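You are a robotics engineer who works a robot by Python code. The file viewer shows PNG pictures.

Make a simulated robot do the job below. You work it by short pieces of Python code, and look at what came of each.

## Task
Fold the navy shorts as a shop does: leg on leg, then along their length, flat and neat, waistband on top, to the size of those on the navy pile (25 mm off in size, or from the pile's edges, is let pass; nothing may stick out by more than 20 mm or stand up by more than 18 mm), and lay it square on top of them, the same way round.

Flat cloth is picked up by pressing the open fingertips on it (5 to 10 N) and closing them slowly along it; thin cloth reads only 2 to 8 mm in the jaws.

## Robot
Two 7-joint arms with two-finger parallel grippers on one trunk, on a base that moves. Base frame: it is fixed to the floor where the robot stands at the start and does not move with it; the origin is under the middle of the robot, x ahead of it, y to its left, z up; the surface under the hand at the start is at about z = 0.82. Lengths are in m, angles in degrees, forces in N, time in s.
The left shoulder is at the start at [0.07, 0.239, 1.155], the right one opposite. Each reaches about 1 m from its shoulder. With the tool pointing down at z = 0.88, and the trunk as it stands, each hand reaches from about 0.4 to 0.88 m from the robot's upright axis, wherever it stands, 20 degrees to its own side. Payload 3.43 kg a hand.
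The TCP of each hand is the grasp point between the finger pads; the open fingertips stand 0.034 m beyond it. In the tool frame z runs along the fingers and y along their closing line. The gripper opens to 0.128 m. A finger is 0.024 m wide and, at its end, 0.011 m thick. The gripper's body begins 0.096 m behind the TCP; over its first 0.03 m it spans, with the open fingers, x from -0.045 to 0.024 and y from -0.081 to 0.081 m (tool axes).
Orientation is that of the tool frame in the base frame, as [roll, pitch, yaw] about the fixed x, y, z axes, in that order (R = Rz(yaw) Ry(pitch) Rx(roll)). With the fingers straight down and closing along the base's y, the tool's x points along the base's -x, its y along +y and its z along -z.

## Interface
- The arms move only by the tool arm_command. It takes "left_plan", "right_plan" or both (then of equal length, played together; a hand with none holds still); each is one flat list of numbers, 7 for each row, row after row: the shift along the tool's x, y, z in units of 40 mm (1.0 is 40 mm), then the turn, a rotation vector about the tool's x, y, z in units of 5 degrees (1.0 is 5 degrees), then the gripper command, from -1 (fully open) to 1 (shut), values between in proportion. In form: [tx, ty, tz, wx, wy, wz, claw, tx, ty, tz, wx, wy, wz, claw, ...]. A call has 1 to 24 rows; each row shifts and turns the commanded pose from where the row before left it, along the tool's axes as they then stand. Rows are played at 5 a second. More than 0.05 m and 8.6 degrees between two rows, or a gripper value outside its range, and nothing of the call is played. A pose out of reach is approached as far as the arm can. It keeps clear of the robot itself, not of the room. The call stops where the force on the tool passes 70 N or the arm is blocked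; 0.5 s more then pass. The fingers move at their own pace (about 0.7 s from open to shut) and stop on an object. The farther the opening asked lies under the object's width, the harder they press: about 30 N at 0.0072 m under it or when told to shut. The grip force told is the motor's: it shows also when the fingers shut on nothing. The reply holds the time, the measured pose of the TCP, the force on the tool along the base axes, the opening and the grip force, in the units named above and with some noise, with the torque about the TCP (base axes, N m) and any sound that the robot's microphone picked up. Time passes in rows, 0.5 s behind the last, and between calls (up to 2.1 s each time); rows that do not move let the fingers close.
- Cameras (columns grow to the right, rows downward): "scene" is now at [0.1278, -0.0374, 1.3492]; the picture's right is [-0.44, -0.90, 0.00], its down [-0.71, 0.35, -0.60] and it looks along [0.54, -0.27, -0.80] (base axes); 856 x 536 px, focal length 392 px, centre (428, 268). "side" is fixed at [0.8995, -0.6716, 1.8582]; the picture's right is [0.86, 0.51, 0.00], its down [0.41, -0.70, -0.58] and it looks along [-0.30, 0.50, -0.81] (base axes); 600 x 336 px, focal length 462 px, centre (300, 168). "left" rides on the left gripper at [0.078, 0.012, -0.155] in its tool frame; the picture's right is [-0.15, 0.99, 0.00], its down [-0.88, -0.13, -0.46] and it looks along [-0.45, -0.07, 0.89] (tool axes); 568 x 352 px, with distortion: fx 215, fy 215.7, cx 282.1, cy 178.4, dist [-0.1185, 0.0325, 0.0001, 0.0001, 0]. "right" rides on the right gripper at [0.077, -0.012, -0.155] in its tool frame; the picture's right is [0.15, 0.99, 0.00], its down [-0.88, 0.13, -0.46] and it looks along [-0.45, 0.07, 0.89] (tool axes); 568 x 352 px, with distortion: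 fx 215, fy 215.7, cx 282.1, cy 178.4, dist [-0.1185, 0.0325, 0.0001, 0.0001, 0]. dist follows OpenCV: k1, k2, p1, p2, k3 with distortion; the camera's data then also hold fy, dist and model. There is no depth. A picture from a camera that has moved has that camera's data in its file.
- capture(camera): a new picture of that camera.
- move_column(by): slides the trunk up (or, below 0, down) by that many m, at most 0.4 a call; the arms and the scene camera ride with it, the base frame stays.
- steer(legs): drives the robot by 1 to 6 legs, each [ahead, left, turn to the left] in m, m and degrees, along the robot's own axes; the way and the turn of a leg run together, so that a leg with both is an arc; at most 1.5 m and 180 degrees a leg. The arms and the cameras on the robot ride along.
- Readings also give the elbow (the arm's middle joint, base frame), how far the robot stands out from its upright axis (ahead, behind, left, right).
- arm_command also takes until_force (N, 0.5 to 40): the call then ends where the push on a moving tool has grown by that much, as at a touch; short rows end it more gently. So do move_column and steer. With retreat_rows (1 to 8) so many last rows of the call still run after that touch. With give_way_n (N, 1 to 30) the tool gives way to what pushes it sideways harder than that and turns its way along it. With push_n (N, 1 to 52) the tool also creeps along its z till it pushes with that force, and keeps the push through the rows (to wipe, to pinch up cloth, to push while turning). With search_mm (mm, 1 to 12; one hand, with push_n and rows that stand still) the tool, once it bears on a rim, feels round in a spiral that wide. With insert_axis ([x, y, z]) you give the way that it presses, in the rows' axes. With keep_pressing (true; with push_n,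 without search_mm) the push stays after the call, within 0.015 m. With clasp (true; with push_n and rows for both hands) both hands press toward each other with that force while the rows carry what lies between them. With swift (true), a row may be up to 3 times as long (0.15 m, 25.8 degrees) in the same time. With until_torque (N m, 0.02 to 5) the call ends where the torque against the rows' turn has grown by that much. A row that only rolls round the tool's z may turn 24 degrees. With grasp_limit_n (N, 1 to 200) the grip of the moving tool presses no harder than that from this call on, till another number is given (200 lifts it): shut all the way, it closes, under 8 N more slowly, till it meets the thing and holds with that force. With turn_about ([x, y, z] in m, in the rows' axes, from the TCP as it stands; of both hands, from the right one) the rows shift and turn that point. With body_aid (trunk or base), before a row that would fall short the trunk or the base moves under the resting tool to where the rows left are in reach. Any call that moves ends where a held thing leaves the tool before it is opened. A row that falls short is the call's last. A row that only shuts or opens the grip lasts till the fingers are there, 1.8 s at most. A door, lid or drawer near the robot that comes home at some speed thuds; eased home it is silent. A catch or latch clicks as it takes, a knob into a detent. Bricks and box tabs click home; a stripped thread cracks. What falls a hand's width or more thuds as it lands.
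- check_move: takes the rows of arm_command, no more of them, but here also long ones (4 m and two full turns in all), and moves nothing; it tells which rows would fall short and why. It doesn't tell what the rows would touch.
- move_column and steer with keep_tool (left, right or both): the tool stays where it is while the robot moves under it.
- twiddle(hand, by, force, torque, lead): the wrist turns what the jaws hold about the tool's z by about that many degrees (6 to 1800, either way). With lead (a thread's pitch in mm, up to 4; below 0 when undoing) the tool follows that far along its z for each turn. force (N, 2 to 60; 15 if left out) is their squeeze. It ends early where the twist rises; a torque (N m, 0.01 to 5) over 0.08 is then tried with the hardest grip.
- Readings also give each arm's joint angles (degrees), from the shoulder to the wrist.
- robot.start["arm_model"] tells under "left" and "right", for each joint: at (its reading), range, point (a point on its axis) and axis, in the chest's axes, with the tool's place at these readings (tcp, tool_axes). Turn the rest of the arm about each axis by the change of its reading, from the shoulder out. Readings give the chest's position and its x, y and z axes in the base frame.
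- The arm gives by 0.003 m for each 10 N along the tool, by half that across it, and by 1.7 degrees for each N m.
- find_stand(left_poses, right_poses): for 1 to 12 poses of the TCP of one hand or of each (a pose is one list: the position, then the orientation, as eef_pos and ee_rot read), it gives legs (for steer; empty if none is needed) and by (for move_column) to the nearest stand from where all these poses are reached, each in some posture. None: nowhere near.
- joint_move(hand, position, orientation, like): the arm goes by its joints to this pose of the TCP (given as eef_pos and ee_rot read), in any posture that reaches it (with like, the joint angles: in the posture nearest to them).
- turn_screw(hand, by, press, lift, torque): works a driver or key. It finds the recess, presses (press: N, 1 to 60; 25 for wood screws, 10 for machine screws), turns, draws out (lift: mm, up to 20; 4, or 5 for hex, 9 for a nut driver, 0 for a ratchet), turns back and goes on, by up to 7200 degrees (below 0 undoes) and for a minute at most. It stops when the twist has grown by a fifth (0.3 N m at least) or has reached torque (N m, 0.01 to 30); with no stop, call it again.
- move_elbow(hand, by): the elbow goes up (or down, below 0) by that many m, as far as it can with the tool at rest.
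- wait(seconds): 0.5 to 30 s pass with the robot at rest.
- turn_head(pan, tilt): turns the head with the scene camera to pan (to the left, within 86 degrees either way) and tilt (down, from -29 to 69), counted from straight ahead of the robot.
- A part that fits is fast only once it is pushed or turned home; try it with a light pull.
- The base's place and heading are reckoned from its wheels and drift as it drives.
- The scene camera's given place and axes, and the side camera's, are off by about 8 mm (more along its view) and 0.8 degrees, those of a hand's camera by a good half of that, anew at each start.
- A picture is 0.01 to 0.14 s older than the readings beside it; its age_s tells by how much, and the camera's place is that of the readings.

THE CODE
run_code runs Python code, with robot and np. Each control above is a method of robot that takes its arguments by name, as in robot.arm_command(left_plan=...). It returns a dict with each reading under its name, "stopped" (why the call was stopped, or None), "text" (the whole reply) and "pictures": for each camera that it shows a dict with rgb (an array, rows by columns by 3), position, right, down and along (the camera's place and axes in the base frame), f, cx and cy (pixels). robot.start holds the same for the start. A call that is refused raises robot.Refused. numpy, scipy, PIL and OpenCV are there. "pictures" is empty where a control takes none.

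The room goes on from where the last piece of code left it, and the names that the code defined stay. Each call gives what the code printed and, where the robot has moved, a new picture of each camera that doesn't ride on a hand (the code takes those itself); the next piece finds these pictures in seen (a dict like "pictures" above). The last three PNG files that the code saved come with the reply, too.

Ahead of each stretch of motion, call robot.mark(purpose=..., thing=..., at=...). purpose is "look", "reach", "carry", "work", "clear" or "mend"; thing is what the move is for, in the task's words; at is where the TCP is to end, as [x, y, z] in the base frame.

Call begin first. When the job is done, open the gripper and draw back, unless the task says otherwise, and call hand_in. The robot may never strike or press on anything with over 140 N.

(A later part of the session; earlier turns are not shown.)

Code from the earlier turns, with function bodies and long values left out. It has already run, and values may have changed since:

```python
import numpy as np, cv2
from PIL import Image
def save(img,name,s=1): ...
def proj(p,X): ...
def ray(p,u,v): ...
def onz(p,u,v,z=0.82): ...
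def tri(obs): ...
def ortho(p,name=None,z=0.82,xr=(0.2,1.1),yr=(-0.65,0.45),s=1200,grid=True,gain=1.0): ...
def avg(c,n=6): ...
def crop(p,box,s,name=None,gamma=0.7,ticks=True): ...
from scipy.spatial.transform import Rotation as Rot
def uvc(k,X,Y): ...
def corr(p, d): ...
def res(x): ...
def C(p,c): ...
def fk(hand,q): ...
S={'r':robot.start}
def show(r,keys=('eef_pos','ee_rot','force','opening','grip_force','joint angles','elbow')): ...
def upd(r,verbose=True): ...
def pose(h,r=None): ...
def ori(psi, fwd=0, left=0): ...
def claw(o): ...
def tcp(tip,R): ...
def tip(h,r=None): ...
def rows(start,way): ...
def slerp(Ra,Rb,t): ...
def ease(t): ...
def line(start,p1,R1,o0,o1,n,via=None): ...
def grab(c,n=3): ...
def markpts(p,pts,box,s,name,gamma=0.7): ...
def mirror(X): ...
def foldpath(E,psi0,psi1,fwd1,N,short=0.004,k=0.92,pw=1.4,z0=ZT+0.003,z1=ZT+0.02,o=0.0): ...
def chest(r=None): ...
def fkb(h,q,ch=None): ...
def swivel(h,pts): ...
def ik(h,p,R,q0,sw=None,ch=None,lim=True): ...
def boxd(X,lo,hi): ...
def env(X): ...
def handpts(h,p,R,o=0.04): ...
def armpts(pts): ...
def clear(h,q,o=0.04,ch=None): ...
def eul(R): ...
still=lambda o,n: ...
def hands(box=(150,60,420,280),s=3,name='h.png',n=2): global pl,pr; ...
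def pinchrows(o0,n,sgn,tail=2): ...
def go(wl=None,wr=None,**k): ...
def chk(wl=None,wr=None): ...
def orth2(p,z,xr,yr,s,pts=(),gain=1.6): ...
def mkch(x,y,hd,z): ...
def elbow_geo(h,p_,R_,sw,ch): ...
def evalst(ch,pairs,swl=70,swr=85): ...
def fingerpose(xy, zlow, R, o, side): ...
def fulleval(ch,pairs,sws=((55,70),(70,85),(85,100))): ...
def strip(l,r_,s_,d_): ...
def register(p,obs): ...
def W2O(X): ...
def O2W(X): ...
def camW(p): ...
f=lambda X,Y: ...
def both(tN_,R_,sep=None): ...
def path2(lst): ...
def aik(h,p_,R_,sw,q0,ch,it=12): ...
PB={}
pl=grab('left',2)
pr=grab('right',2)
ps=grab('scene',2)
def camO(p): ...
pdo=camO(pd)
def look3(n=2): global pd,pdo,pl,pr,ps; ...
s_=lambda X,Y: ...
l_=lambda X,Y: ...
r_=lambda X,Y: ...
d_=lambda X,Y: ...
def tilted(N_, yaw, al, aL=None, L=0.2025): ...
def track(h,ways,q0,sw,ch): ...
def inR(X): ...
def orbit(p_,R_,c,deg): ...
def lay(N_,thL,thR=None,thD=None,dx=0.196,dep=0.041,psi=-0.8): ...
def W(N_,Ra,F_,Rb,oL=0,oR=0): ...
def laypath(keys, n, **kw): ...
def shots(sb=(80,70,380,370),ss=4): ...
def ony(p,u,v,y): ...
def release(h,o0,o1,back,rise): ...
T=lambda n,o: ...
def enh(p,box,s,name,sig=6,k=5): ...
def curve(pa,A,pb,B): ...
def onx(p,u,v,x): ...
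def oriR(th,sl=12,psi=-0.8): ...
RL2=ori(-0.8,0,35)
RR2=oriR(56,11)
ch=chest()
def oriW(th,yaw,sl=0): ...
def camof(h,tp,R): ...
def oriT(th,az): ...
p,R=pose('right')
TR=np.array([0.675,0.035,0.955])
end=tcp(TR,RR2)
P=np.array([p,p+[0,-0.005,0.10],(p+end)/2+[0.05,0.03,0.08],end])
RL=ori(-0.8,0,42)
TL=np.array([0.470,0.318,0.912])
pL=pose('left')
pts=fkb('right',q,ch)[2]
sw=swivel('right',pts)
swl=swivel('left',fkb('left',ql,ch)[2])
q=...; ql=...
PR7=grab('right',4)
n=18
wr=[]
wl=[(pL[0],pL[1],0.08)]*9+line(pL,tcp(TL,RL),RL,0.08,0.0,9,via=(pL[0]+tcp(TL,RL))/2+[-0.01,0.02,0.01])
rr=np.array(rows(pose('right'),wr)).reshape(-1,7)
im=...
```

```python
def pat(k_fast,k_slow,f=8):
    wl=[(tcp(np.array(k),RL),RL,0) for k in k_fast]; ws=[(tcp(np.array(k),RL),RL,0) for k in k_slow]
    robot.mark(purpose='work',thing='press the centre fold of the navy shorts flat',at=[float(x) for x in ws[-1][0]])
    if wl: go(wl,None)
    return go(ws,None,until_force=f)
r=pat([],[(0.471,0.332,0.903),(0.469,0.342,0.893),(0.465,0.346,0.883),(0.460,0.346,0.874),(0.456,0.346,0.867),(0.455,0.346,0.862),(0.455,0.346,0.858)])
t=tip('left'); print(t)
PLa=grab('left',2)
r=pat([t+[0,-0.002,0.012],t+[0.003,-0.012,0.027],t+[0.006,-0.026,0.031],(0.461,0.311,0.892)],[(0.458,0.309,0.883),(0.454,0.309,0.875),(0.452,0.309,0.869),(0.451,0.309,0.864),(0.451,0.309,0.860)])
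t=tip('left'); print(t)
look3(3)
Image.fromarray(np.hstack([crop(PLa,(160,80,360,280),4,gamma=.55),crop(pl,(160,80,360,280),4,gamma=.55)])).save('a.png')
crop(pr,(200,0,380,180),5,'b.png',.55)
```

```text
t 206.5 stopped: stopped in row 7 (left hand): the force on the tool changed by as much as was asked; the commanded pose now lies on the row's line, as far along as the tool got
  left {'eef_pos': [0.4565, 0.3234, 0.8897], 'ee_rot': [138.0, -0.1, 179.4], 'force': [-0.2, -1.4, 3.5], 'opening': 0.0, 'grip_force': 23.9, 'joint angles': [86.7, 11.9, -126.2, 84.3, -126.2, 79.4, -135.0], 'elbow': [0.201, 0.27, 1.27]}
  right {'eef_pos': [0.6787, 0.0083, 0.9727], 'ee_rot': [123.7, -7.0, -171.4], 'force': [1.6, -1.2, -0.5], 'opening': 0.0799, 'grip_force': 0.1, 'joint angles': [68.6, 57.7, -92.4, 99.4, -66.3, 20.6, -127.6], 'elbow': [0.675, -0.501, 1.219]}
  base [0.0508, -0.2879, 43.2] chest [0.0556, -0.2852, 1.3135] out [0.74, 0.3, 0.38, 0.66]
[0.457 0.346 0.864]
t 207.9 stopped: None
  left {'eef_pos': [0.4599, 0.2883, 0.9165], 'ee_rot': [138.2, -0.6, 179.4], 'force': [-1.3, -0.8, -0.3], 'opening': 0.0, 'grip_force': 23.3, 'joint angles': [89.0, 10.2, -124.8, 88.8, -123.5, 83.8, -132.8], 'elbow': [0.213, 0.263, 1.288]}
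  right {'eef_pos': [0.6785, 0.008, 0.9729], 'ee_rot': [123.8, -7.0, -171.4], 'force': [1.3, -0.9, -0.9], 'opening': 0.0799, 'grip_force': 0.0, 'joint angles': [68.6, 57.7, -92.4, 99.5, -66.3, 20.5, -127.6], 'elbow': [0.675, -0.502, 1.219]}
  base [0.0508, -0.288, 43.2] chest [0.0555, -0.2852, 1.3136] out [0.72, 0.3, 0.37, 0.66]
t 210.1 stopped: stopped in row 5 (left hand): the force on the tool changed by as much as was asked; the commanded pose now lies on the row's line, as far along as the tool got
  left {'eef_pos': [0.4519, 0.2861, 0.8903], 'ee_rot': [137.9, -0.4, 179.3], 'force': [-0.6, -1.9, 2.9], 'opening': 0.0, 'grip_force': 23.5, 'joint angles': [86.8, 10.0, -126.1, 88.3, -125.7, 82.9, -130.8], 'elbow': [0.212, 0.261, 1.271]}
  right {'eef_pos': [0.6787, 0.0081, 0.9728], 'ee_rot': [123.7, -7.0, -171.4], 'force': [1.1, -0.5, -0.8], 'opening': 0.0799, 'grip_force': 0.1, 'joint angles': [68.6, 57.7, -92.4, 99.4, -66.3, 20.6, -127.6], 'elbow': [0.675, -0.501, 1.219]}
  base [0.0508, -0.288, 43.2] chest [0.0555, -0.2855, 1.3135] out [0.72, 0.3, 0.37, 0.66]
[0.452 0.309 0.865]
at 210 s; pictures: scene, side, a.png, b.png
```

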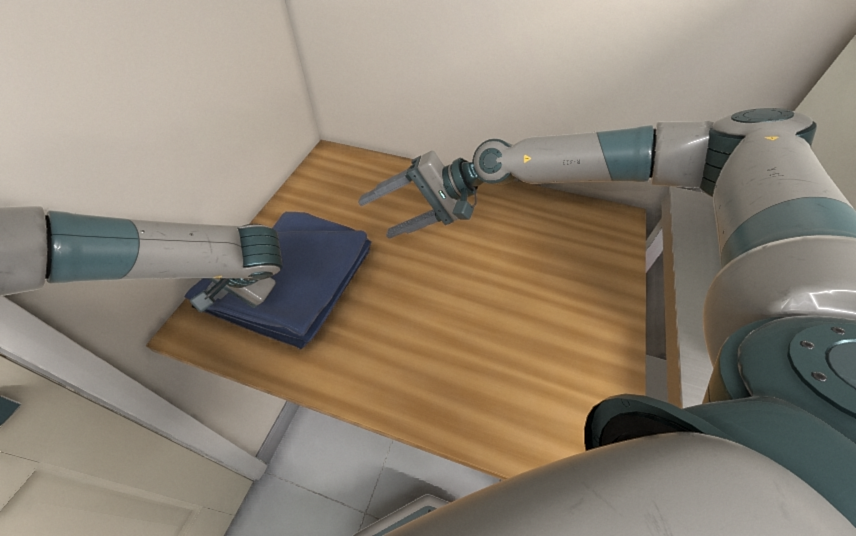

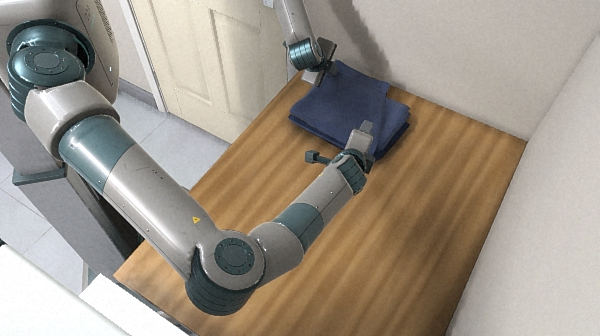

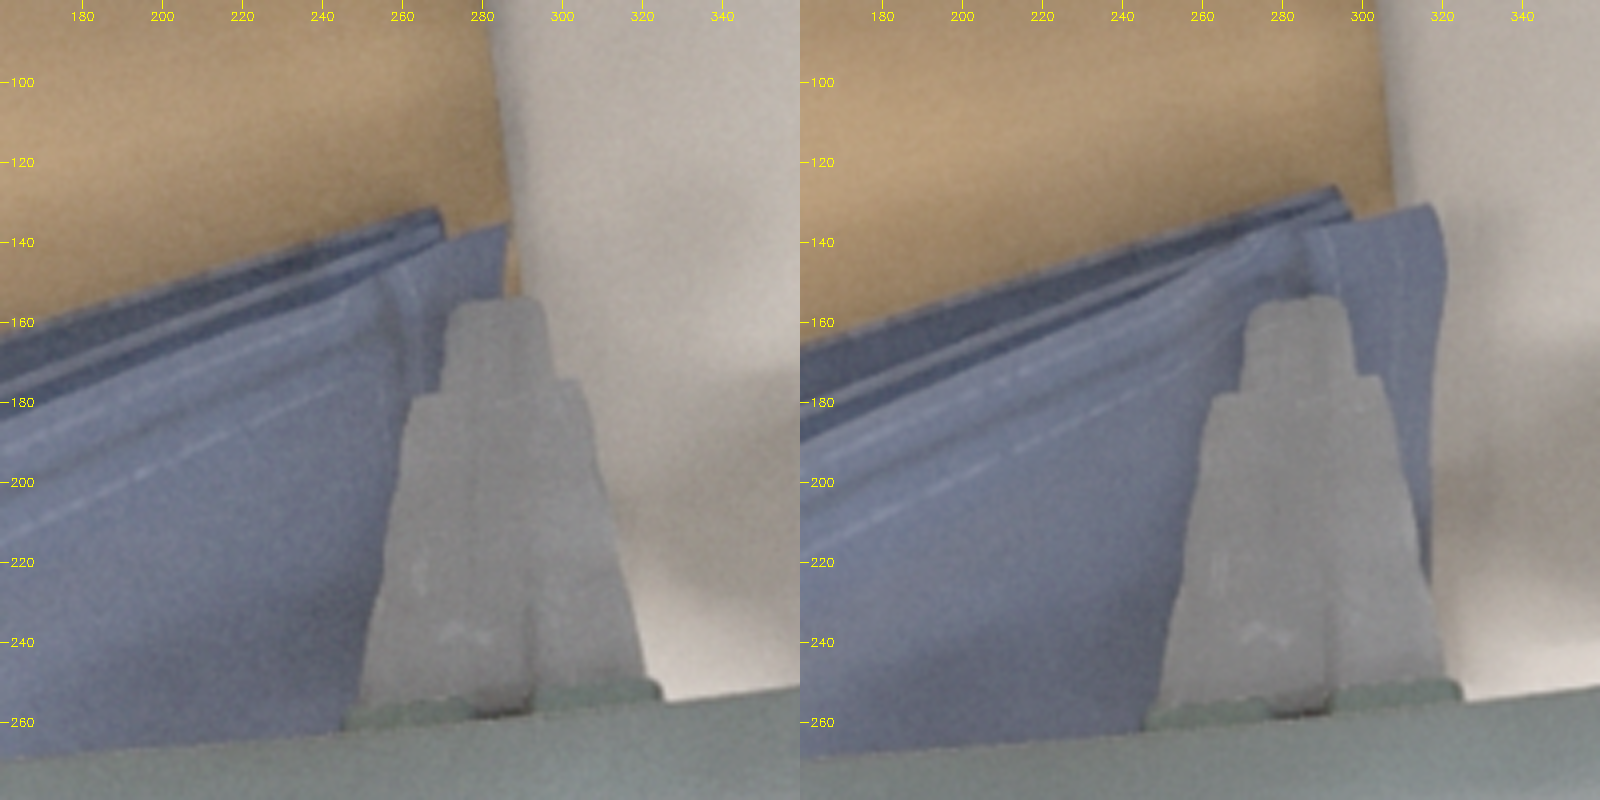

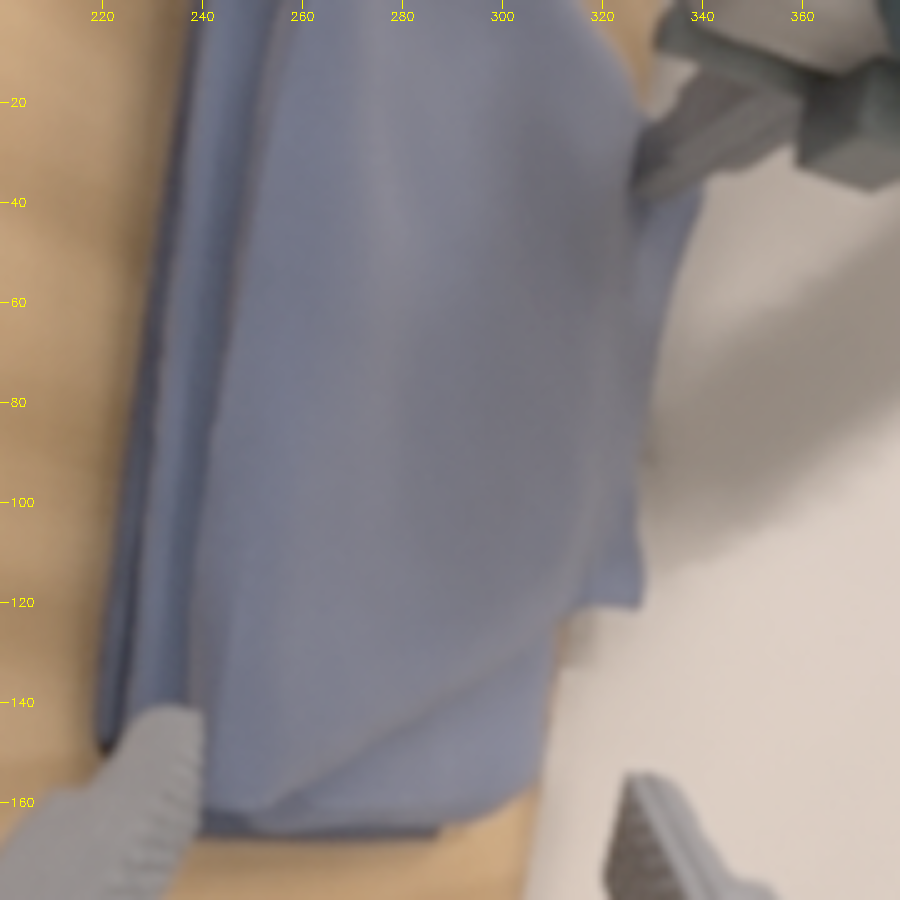

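```python
pL=pose('left'); TL=np.array([0.435,0.262,1.09])
wl=line(pL,tcp(TL,RL2),RL2,0.0,0.08,10,via=pL[0]+[0,-0.015,0.10])
wl=[(p_,R_,0.08*np.clip((i-2)/7,0,1)) for i,(p_,R_,o_) in enumerate(wl)]
robot.mark(purpose='clear',thing='folded navy shorts on the navy pile',at=[float(x) for x in wl[-1][0]])
r=go(wl,None)
look3(8)
crop(ps,(160,180,400,370),5,'a.png',0.5)
Image.fromarray(np.hstack([crop(pl,(60,60,360,300),3,gamma=.55),crop(pr,(180,0,380,180),4,gamma=.55)])).save('b.png')
crop(pdo,(275,45,425,175),7,'c.png',0.5)
print(tip('left'),tip('right'))
```

```text
t 212.5 stopped: None
  left {'eef_pos': [0.4352, 0.2422, 1.1169], 'ee_rot': [144.8, -0.6, 179.6], 'force': [-1.0, -1.0, -0.3], 'opening': 0.0801, 'grip_force': 0.1, 'joint angles': [107.4, 16.6, -113.1, 104.9, -104.1, 92.8, -136.8], 'elbow': [0.166, 0.28, 1.427]}
  right {'eef_pos': [0.6785, 0.0078, 0.9729], 'ee_rot': [123.7, -7.0, -171.4], 'force': [1.3, -0.5, -0.5], 'opening': 0.0799, 'grip_force': 0.1, 'joint angles': [68.5, 57.7, -92.3, 99.4, -66.2, 20.6, -127.7], 'elbow': [0.675, -0.502, 1.219]}
  base [0.0508, -0.288, 43.2] chest [0.0551, -0.2854, 1.3136] out [0.7, 0.3, 0.4, 0.66]
[0.435 0.262 1.089] [0.672 0.035 0.954]
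at 213 s; pictures: scene, side, a.png, b.png, c.png
```

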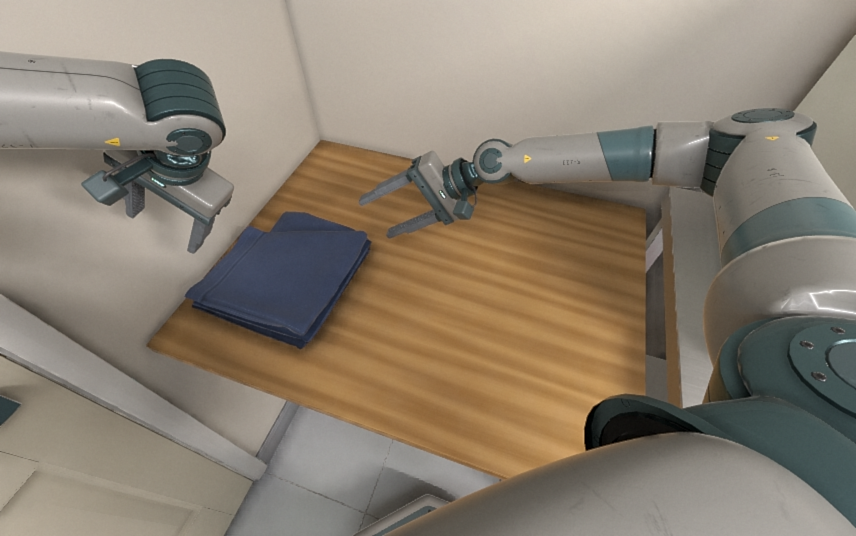

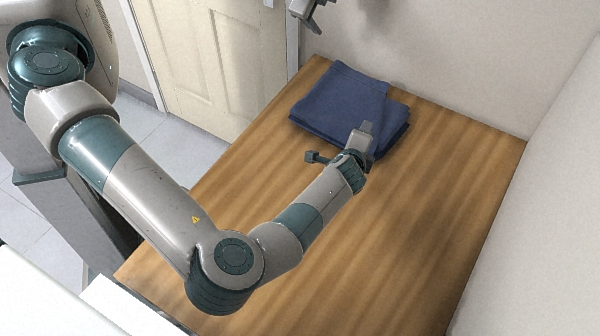

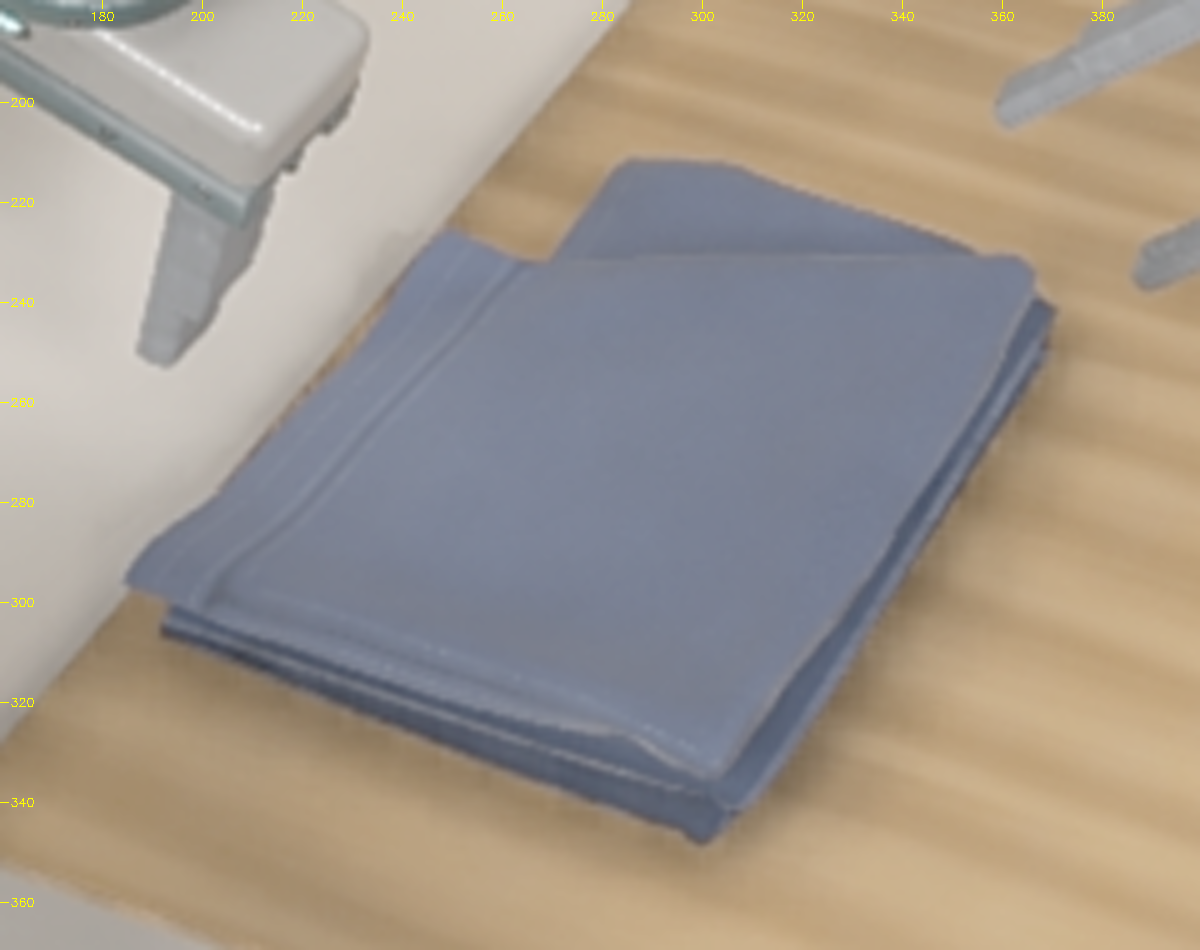

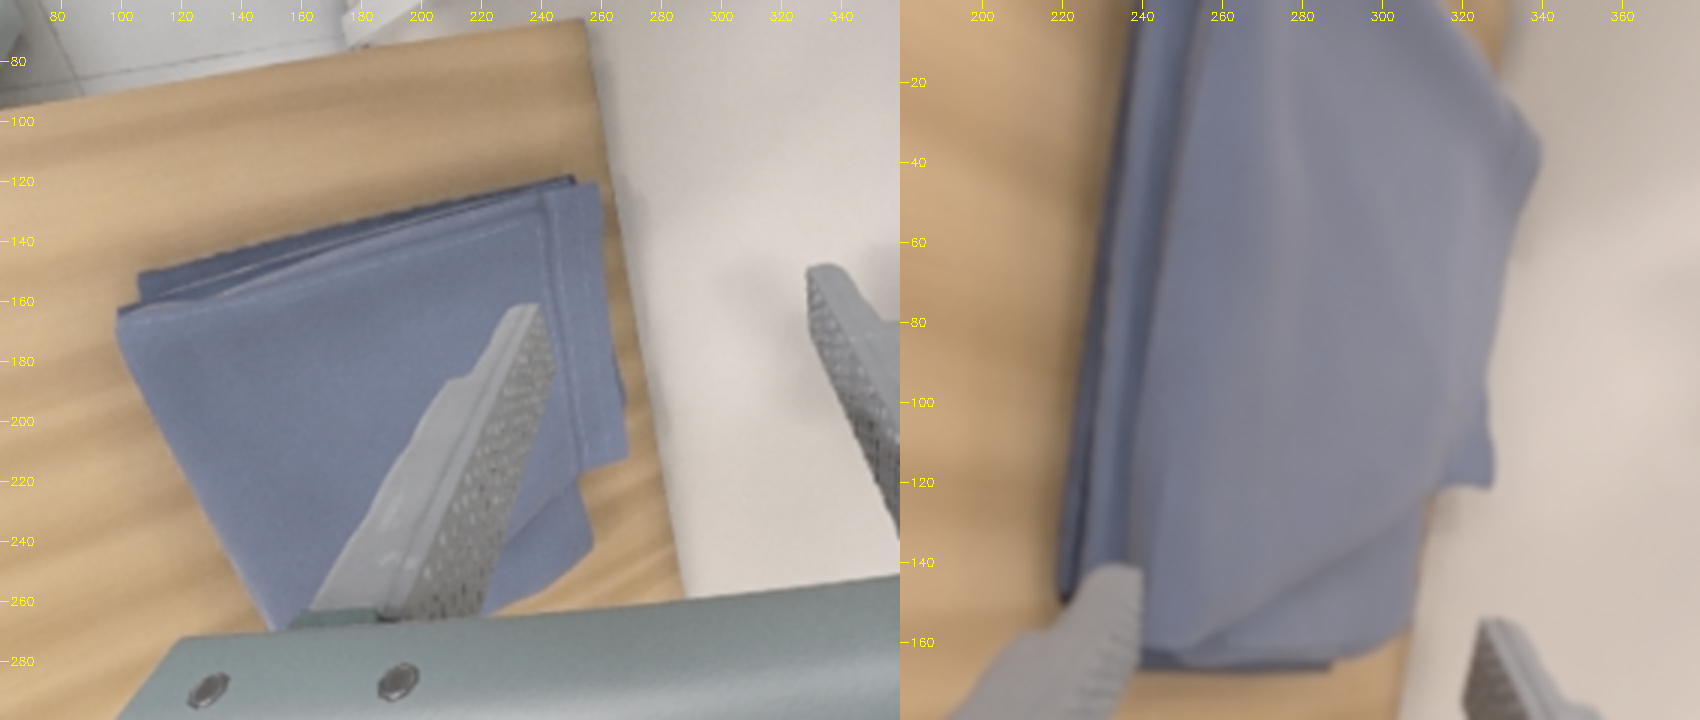

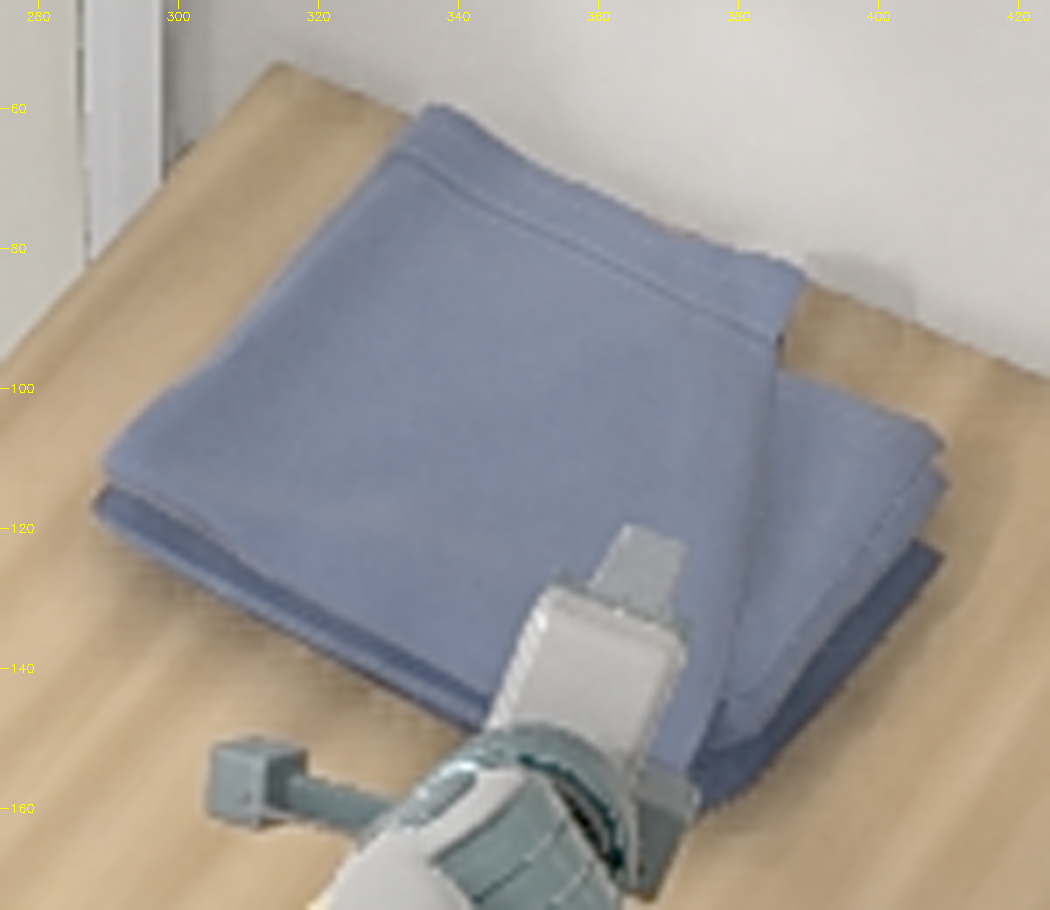

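```python
T('band far corner',[(ps,249,225.5),(pl,268.5,211.5),(pr,328,121),(pdo,389.5,83.7)])
T('band near corner',[(ps,184.5,296),(pl,259,120.5)])
T('band near apex',[(pr,340,39),(pdo,337.5,59.5)])
T('seam far end',[(ps,263,231.5),(pl,254,216),(pr,316,120.5),(pdo,385.7,93.3)])
T('hem far',[(ps,284,211.5),(pl,257.5,241),(pdo,406.5,104.7)])
T('fold near',[(ps,303,335),(pl,98.5,166),(pdo,289.5,111.5)])
T('pile fold near top',[(ps,306,340.5),(pl,99,163),(pdo,287.5,117)])
T('pile waist near',[(ps,192,306),(pl,251,118)])
print('pile fold far',onz(ps,371,241.5,0.843),'shorts fold far',onz(ps,366.5,233,0.865))
enh(pdo,(283,52,363,132),10,'a.png',sig=2.5,k=5)
enh(ps,(180,270,320,350),8,'b.png',sig=3,k=7)
# pile as it now lies: old outline turned 2.3 deg about (0.47,0.15)
c0=np.array([0.47,0.15,0]); Rz=Rot.from_euler('z',-2.2,degrees=True)
PB2={k:c0+Rz.apply(v-c0) for k,v in PB.items()}
im=np.hstack([orth2(ps,0.864,(0.38,0.78),(0.03,0.41),2000,list(PB2.values())),orth2(pl,0.864,(0.38,0.78),(0.03,0.41),2000,list(PB2.values()))])
Image.fromarray(im).save('c.png'); print(PB2)
```

```text
band far corner [0.629 0.33  0.88 ] [array([-0.2,  0.1]), array([-0.1,  0.5]), array([-0.4, -0.5]), array([ 0.3, -0.3])]
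band near corner [0.436 0.364 0.858] [array([-0.2,  0.1]), array([-0. ,  0.2])]
band near apex [0.444 0.354 0.87 ] [array([ 0.3, -2. ]), array([1.2, 0.3])]
seam far end [0.632 0.301 0.865] [array([0.2, 0.4]), array([0.2, 0.2]), array([ 0.2, -0.2]), array([ 0.2, -0. ])]
hem far [0.703 0.292 0.863] [array([-0.7,  0.5]), array([-0.4,  0.7]), array([ 0.3, -0. ])]
fold near [0.425 0.088 0.869] [array([ 0.1, -0.2]), array([-0.2, -0.4]), array([0.1, 0. ])]
pile fold near top [0.423 0.086 0.849] [array([0.6, 0.5]), array([-1.6, -0.9]), array([ 1.1, -0.5])]
pile waist near [0.433 0.364 0.823] [array([-0.3,  0.2]), array([-0.1,  0.3])]
pile fold far [0.695 0.067 0.843] shorts fold far [0.699 0.077 0.865]
{'pHem1': array([0.739, 0.251, 0.834]), 'pHem2': array([0.719, 0.265, 0.839]), 'pWF': array([0.624, 0.342, 0.841]), 'pWN': array([0.433, 0.352, 0.84 ]), 'pFN': array([0.426, 0.087, 0.839]), 'pFF': array([0.698, 0.069, 0.838]), 'pFNlow': array([0.413, 0.099, 0.828]), 'Tnl': array([0.342, 0.4  , 0.82 ])}
at 213 s; pictures: a.png, b.png, c.png
```

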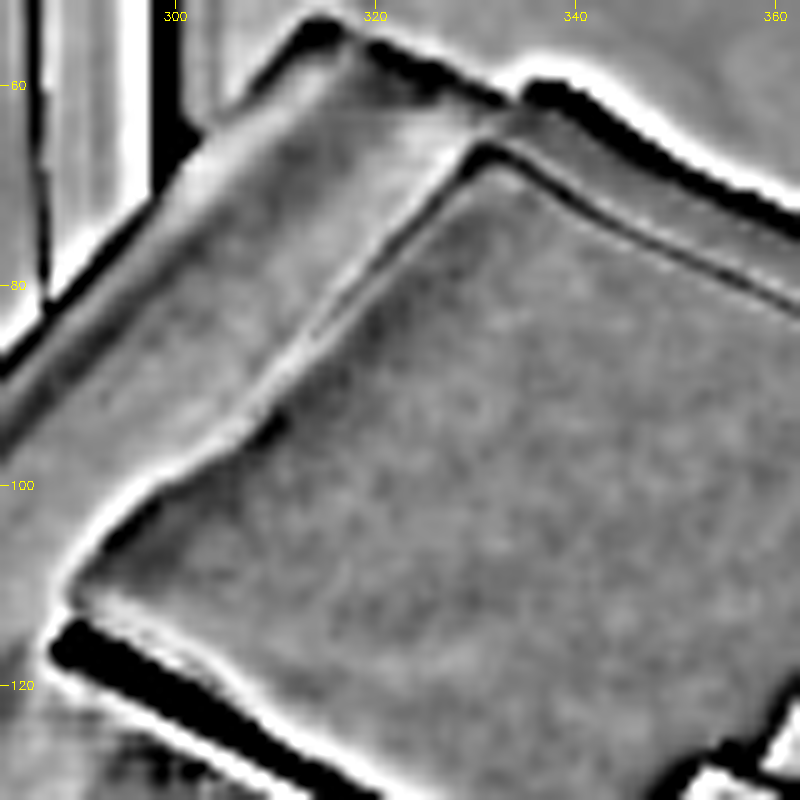

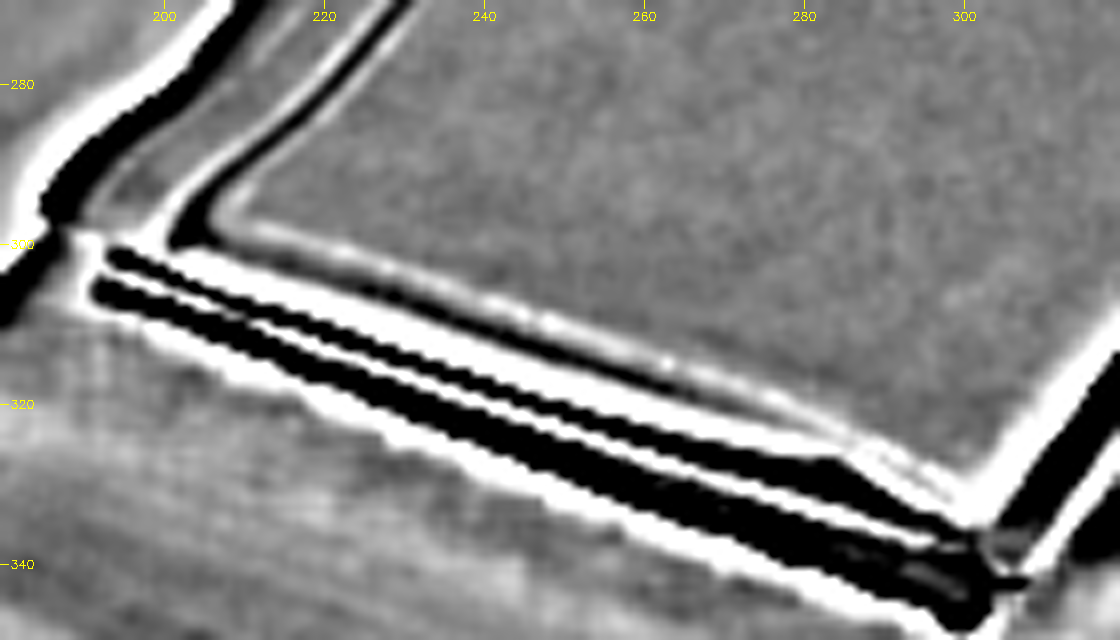

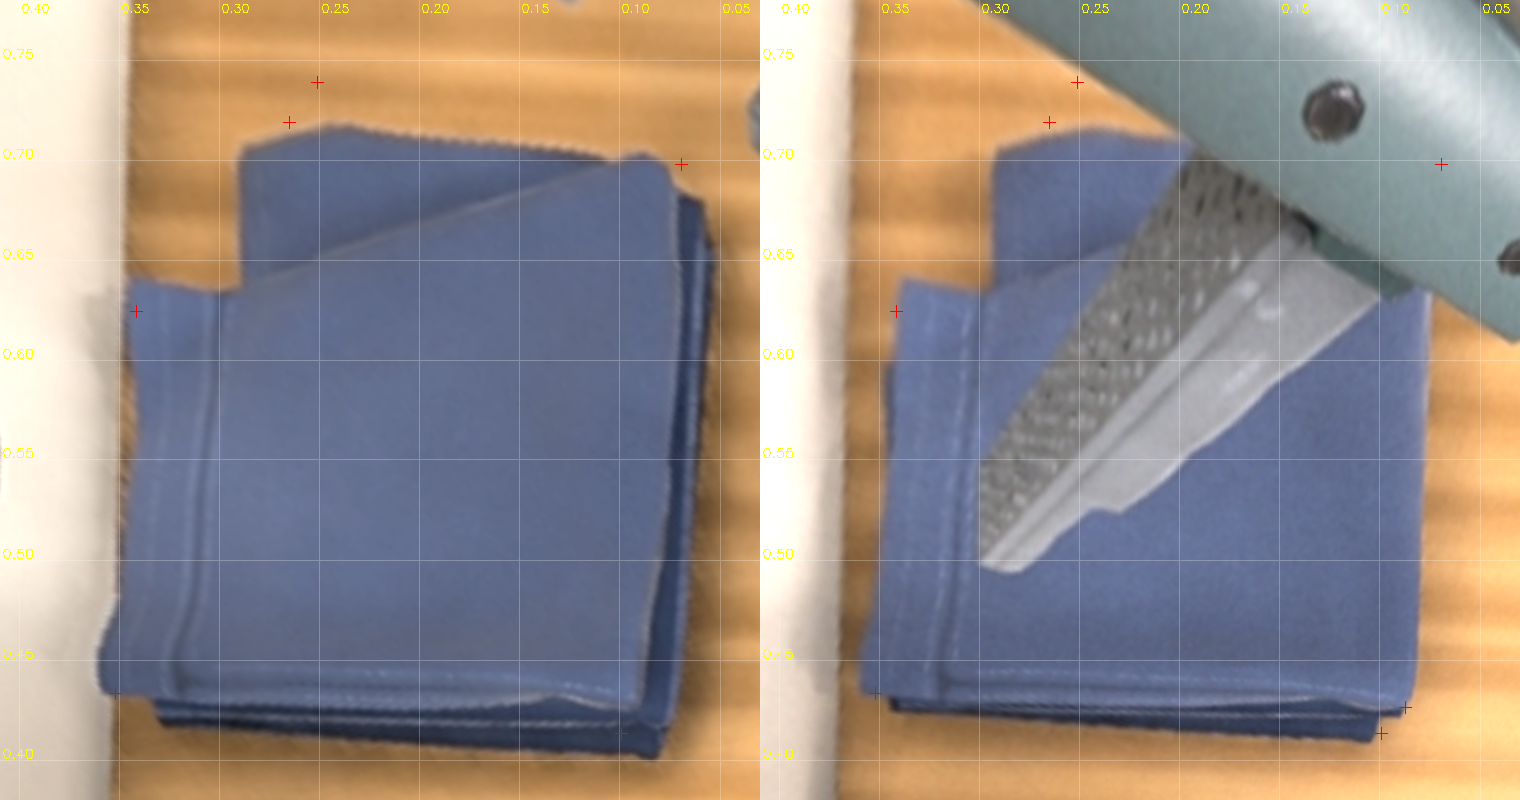

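```python
print('fly')
curve(ps,[(206,300),(220,304.5),(235,309.5),(250,314),(265,318.5),(280,323)],pdo,[(333,64),(330,68),(325,73.5),(320,79),(315,84.5),(310,90),(305,95.5),(300,101)])
enh(pr,(225,90,335,180),10,'a.png',sig=3,k=6)
enh(ps,(255,205,380,275),10,'b.png',sig=3,k=7)
enh(pdo,(350,75,415,165),10,'c.png',sig=2.5,k=4)
print('tube silhouette'); 
for u,v in [(313,0),(322,11),(331,24),(338,33)]: print(onx(pr,u,v,0.436),onx(pr,u,v,0.444))
print('band edge'); 
for u,v in [(340,39),(334,55),(330,70),(327,95),(327,108),(328,118)]: print(ony(pr,u,v,0.35 if v<80 else 0.338))
```

```text
fly
(206, 300) [  0.  329.7  68.3] [0.437 0.309 0.867]
(220, 304.5) [  0.  324.3  74.3] [0.436 0.275 0.868]
(235, 309.5) [  0.  318.3  80.8] [0.435 0.24  0.869]
(250, 314) [  0.  312.5  87.3] [0.434 0.206 0.87 ]
(265, 318.5) [  0.  306.6  93.8] [0.433 0.172 0.872]
(280, 323) [  0.  300.7 100.2] [0.432 0.139 0.874]
tube silhouette
[0.436 0.213 0.868] [0.444 0.199 0.876]
[0.436 0.252 0.868] [0.444 0.236 0.875]
[0.436 0.307 0.864] [0.444 0.289 0.872]
[0.436 0.353 0.863] [0.444 0.333 0.871]
band edge
[0.45  0.35  0.871]
[0.484 0.35  0.863]
[0.516 0.35  0.859]
[0.573 0.338 0.866]
[0.601 0.338 0.87 ]
[0.623 0.338 0.877]
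at 213 s; pictures: a.png, b.png, c.png
```

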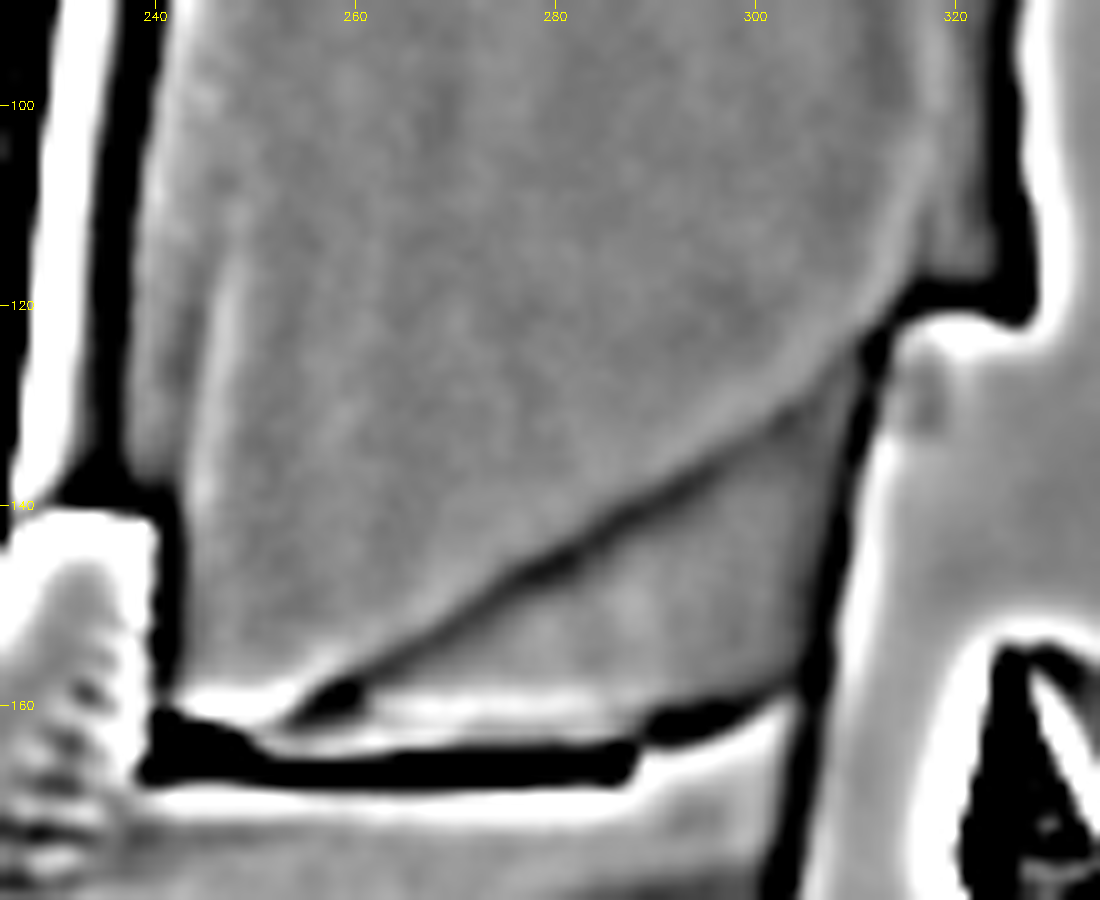

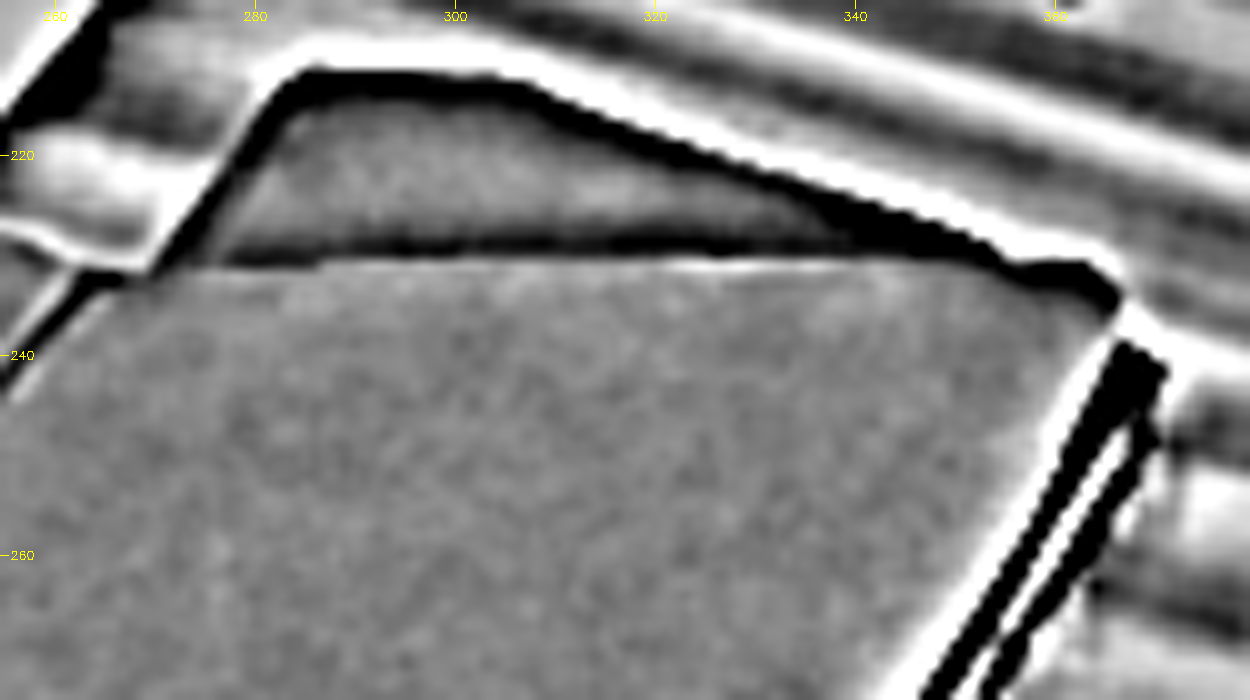

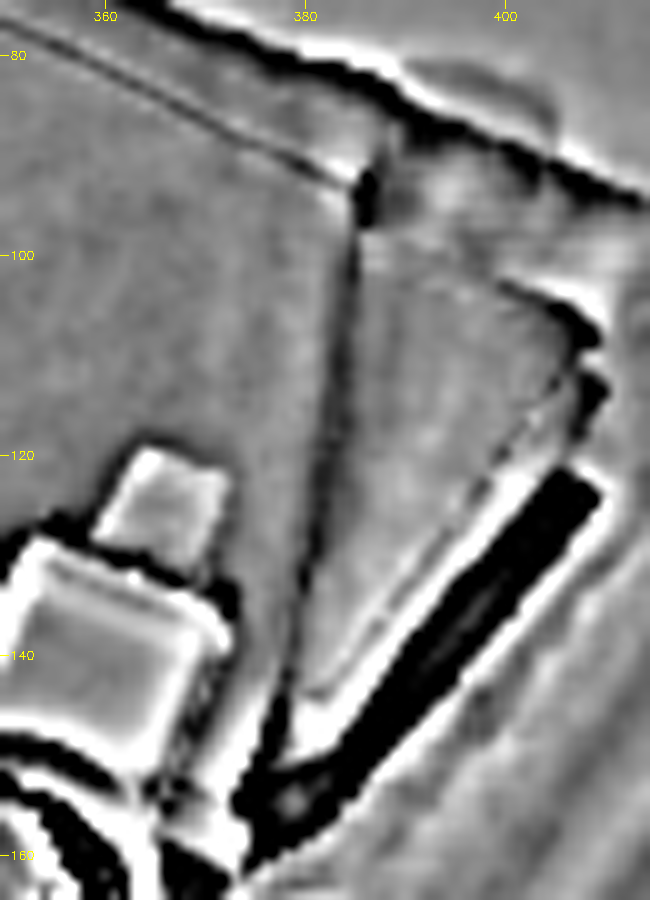

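```python
curve(pr,[(312,123),(303,131),(294,137.5),(285,143),(276,148.5),(268,154),(259,159.5),(252,162)],pdo,[(385.5,95),(384.5,103),(383,112),(381.7,122),(380,133),(378,143),(376,150),(374,155)])
RR=oriR(42,8); TR=np.array([0.626,0.305,0.897]); pR=pose('right')
wr=line(pR,tcp(TR,RR),RR,0.08,0.0,11,via=(pR[0]+tcp(TR,RR))/2+[0,0.03,0.025])
kr=[(0.627,0.318,0.888),(0.629,0.331,0.878),(0.631,0.339,0.869),(0.632,0.341,0.862),(0.632,0.341,0.857),(0.632,0.341,0.853)]
ws=[(tcp(np.array(k),RR),RR,0) for k in kr]
print('lowest finger',[round(float((p_+R_.apply([0,-o_/2-0.011,0.034]))[2]),3) for p_,R_,o_ in wr])
if chk(None,wr+ws):
    robot.mark(purpose='work',thing='press the waistband corner of the navy shorts flat',at=[float(x) for x in ws[-1][0]])
    r=go(None,wr); r=go(None,ws,until_force=8)
    look3(3)
    Image.fromarray(np.hstack([crop(pl,(200,110,320,270),5,gamma=.55),crop(pr,(200,60,360,220),5,gamma=.55)])).save('a.png')
    print(tip('right'))
```

```text
(312, 123) [  0.  385.1  98.2] [0.638 0.28  0.866]
(303, 131) [  0.  383.4 109.3] [0.654 0.231 0.873]
(294, 137.5) [  0.  382.2 118.1] [0.666 0.196 0.875]
(285, 143) [  0.  381.1 125.7] [0.675 0.17  0.874]
(276, 148.5) [  0.  380.1 132.6] [0.683 0.146 0.873]
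(268, 154) [  0.  378.9 138.6] [0.689 0.123 0.875]
(259, 159.5) [  0.  377.5 144.7] [0.695 0.101 0.876]
(252, 162) [  0.  376.4 148.8] [0.698 0.089 0.874]
lowest finger [0.914, 0.915, 0.917, 0.917, 0.916, 0.913, 0.909, 0.904, 0.899, 0.894, 0.89]
every row is in reach
t 216.0 stopped: None
  left {'eef_pos': [0.4347, 0.2429, 1.1169], 'ee_rot': [144.9, -0.6, 179.7], 'force': [-1.4, -1.2, -0.3], 'opening': 0.0801, 'grip_force': 0.1, 'joint angles': [107.5, 16.5, -113.1, 105.0, -104.0, 92.9, -136.6], 'elbow': [0.167, 0.279, 1.428]}
  right {'eef_pos': [0.6315, 0.2824, 0.9215], 'ee_rot': [138.0, -6.4, -175.5], 'force': [1.1, -0.3, -0.6], 'opening': 0.0, 'grip_force': 23.3, 'joint angles': [77.3, 15.3, -102.5, 58.9, -75.1, 29.5, -105.5], 'elbow': [0.62, -0.193, 1.215]}
  base [0.0508, -0.2879, 43.2] chest [0.055, -0.2834, 1.3138] out [0.84, 0.3, 0.4, 0.4]
t 219.4 stopped: stopped in row 6 (right hand): the force on the tool changed by as much as was asked; the commanded pose now lies on the row's line, as far along as the tool got
  left {'eef_pos': [0.4345, 0.2431, 1.1167], 'ee_rot': [144.9, -0.6, 179.7], 'force': [-0.6, -1.1, 0.1], 'opening': 0.0801, 'grip_force': 0.1, 'joint angles': [107.4, 16.5, -113.1, 105.0, -104.0, 92.9, -136.7], 'elbow': [0.167, 0.279, 1.428]}
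  right {'eef_pos': [0.6374, 0.3201, 0.8843], 'ee_rot': [137.4, -6.8, -174.9], 'force': [1.1, 0.1, 2.1], 'opening': 0.0, 'grip_force': 23.7, 'joint angles': [70.7, 5.9, -93.2, 38.1, -68.2, 35.1, -124.2], 'elbow': [0.567, -0.145, 1.17]}
  base [0.0508, -0.2879, 43.2] chest [0.0545, -0.2833, 1.3137] out [0.87, 0.3, 0.4, 0.32]
[0.632 0.343 0.859]
at 219 s; pictures: scene, side, a.png
```

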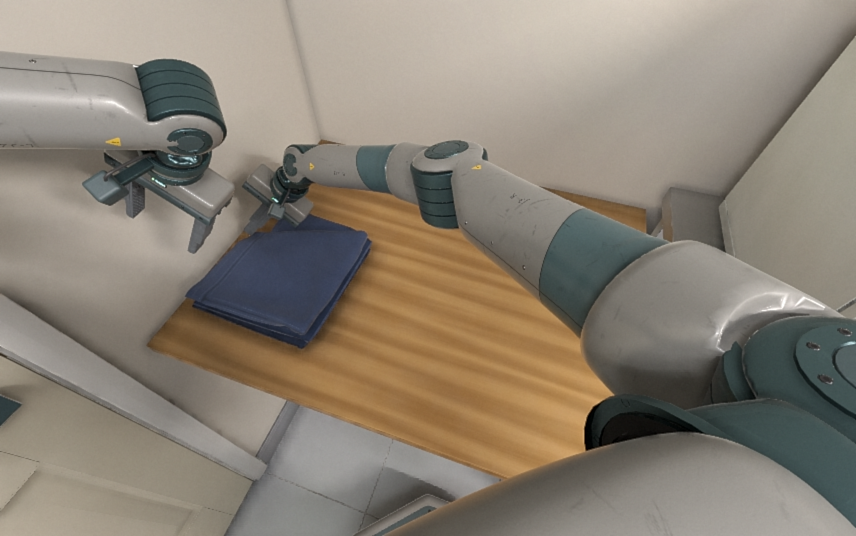

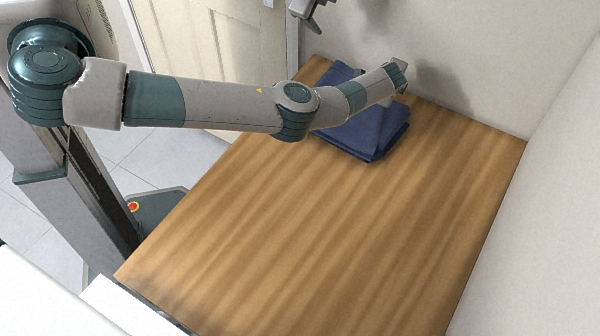

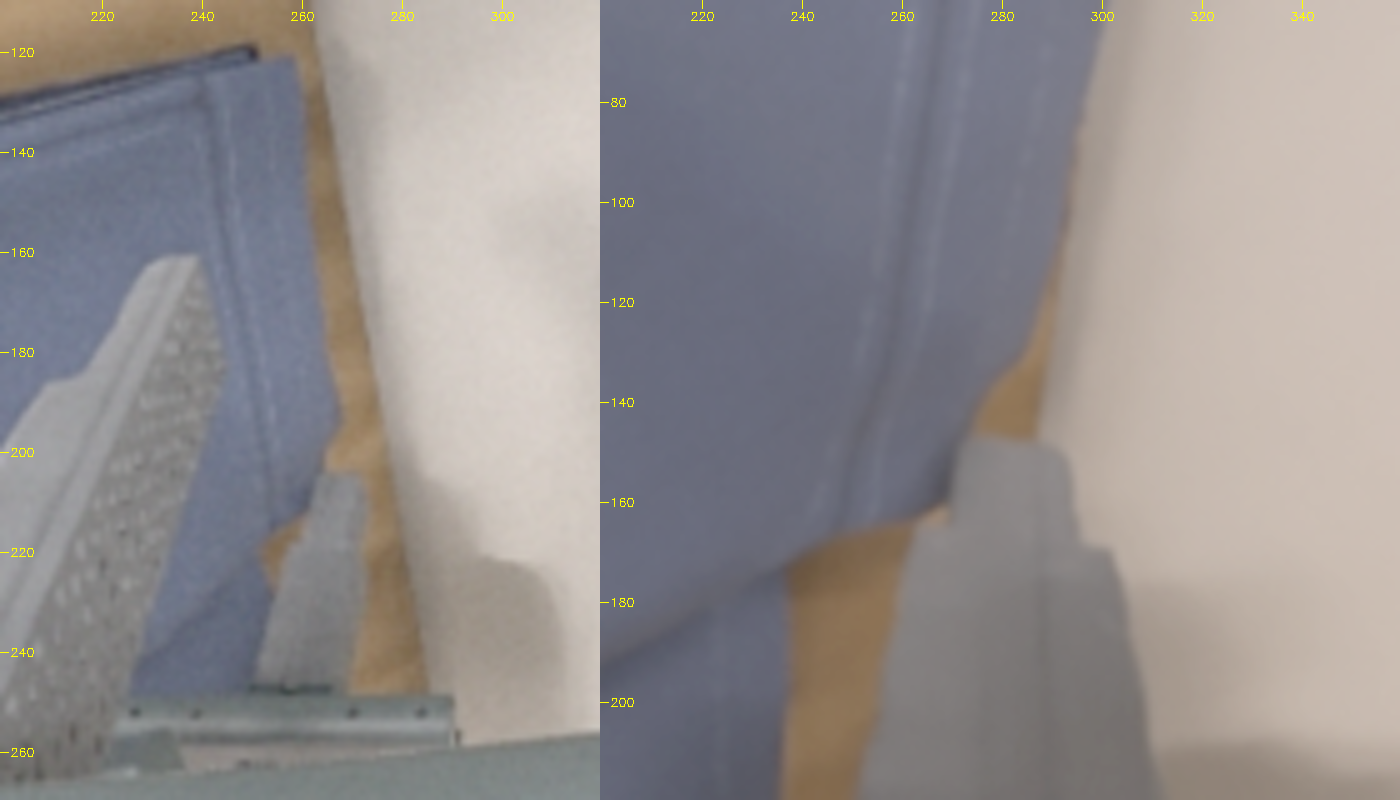

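```python
p,R=pose('right'); TR=np.array([0.675,0.030,0.975]); end=tcp(TR,RR2); n=13
P=np.array([p,p+[0,-0.01,0.085],(p+end)/2+[0.0,0.0,0.055],end]); wr=[]
for i in range(1,n+1):
    s=0.5*ease(i/n)+0.5*i/n; b=np.array([(1-s)**3,3*s*(1-s)**2,3*s*s*(1-s),s**3])
    wr.append((b@P,slerp(R,RR2,s),0.08*np.clip((i-3)/(n-4),0,1)))
print('lowest finger',[round(float((p_+R_.apply([0,-o_/2-0.011,0.034]))[2]),3) for p_,R_,o_ in wr])
robot.mark(purpose='clear',thing='folded navy shorts on the navy pile',at=[float(x) for x in wr[-1][0]])
r=go(None,wr)
look3(8)
crop(ps,(160,180,400,370),5,'a.png',0.5)
Image.fromarray(np.hstack([crop(pl,(60,60,360,300),3,gamma=.55),crop(pr,(180,0,380,180),4,gamma=.55)])).save('b.png')
crop(pdo,(275,45,425,175),7,'c.png',0.5)
print(tip('left'),tip('right'))
```

```text
lowest finger [0.864, 0.878, 0.894, 0.906, 0.917, 0.925, 0.932, 0.936, 0.938, 0.937, 0.936, 0.933, 0.933]
t 223.3 stopped: None
  left {'eef_pos': [0.4355, 0.2422, 1.1169], 'ee_rot': [144.8, -0.7, 179.7], 'force': [-1.5, -0.8, 0.3], 'opening': 0.0801, 'grip_force': 0.2, 'joint angles': [107.4, 16.6, -113.1, 104.9, -104.0, 92.8, -136.8], 'elbow': [0.167, 0.279, 1.427]}
  right {'eef_pos': [0.68, 0.0009, 0.9942], 'ee_rot': [123.9, -6.8, -171.3], 'force': [0.9, -0.8, -0.5], 'opening': 0.0801, 'grip_force': 0.0, 'joint angles': [69.5, 59.4, -90.9, 101.5, -68.4, 22.6, -124.7], 'elbow': [0.674, -0.512, 1.228]}
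  base [0.0508, -0.288, 43.2] chest [0.0553, -0.2852, 1.3138] out [0.7, 0.3, 0.4, 0.67]
[0.435 0.262 1.089] [0.674 0.028 0.975]
at 223 s; pictures: scene, side, a.png, b.png, c.png
```

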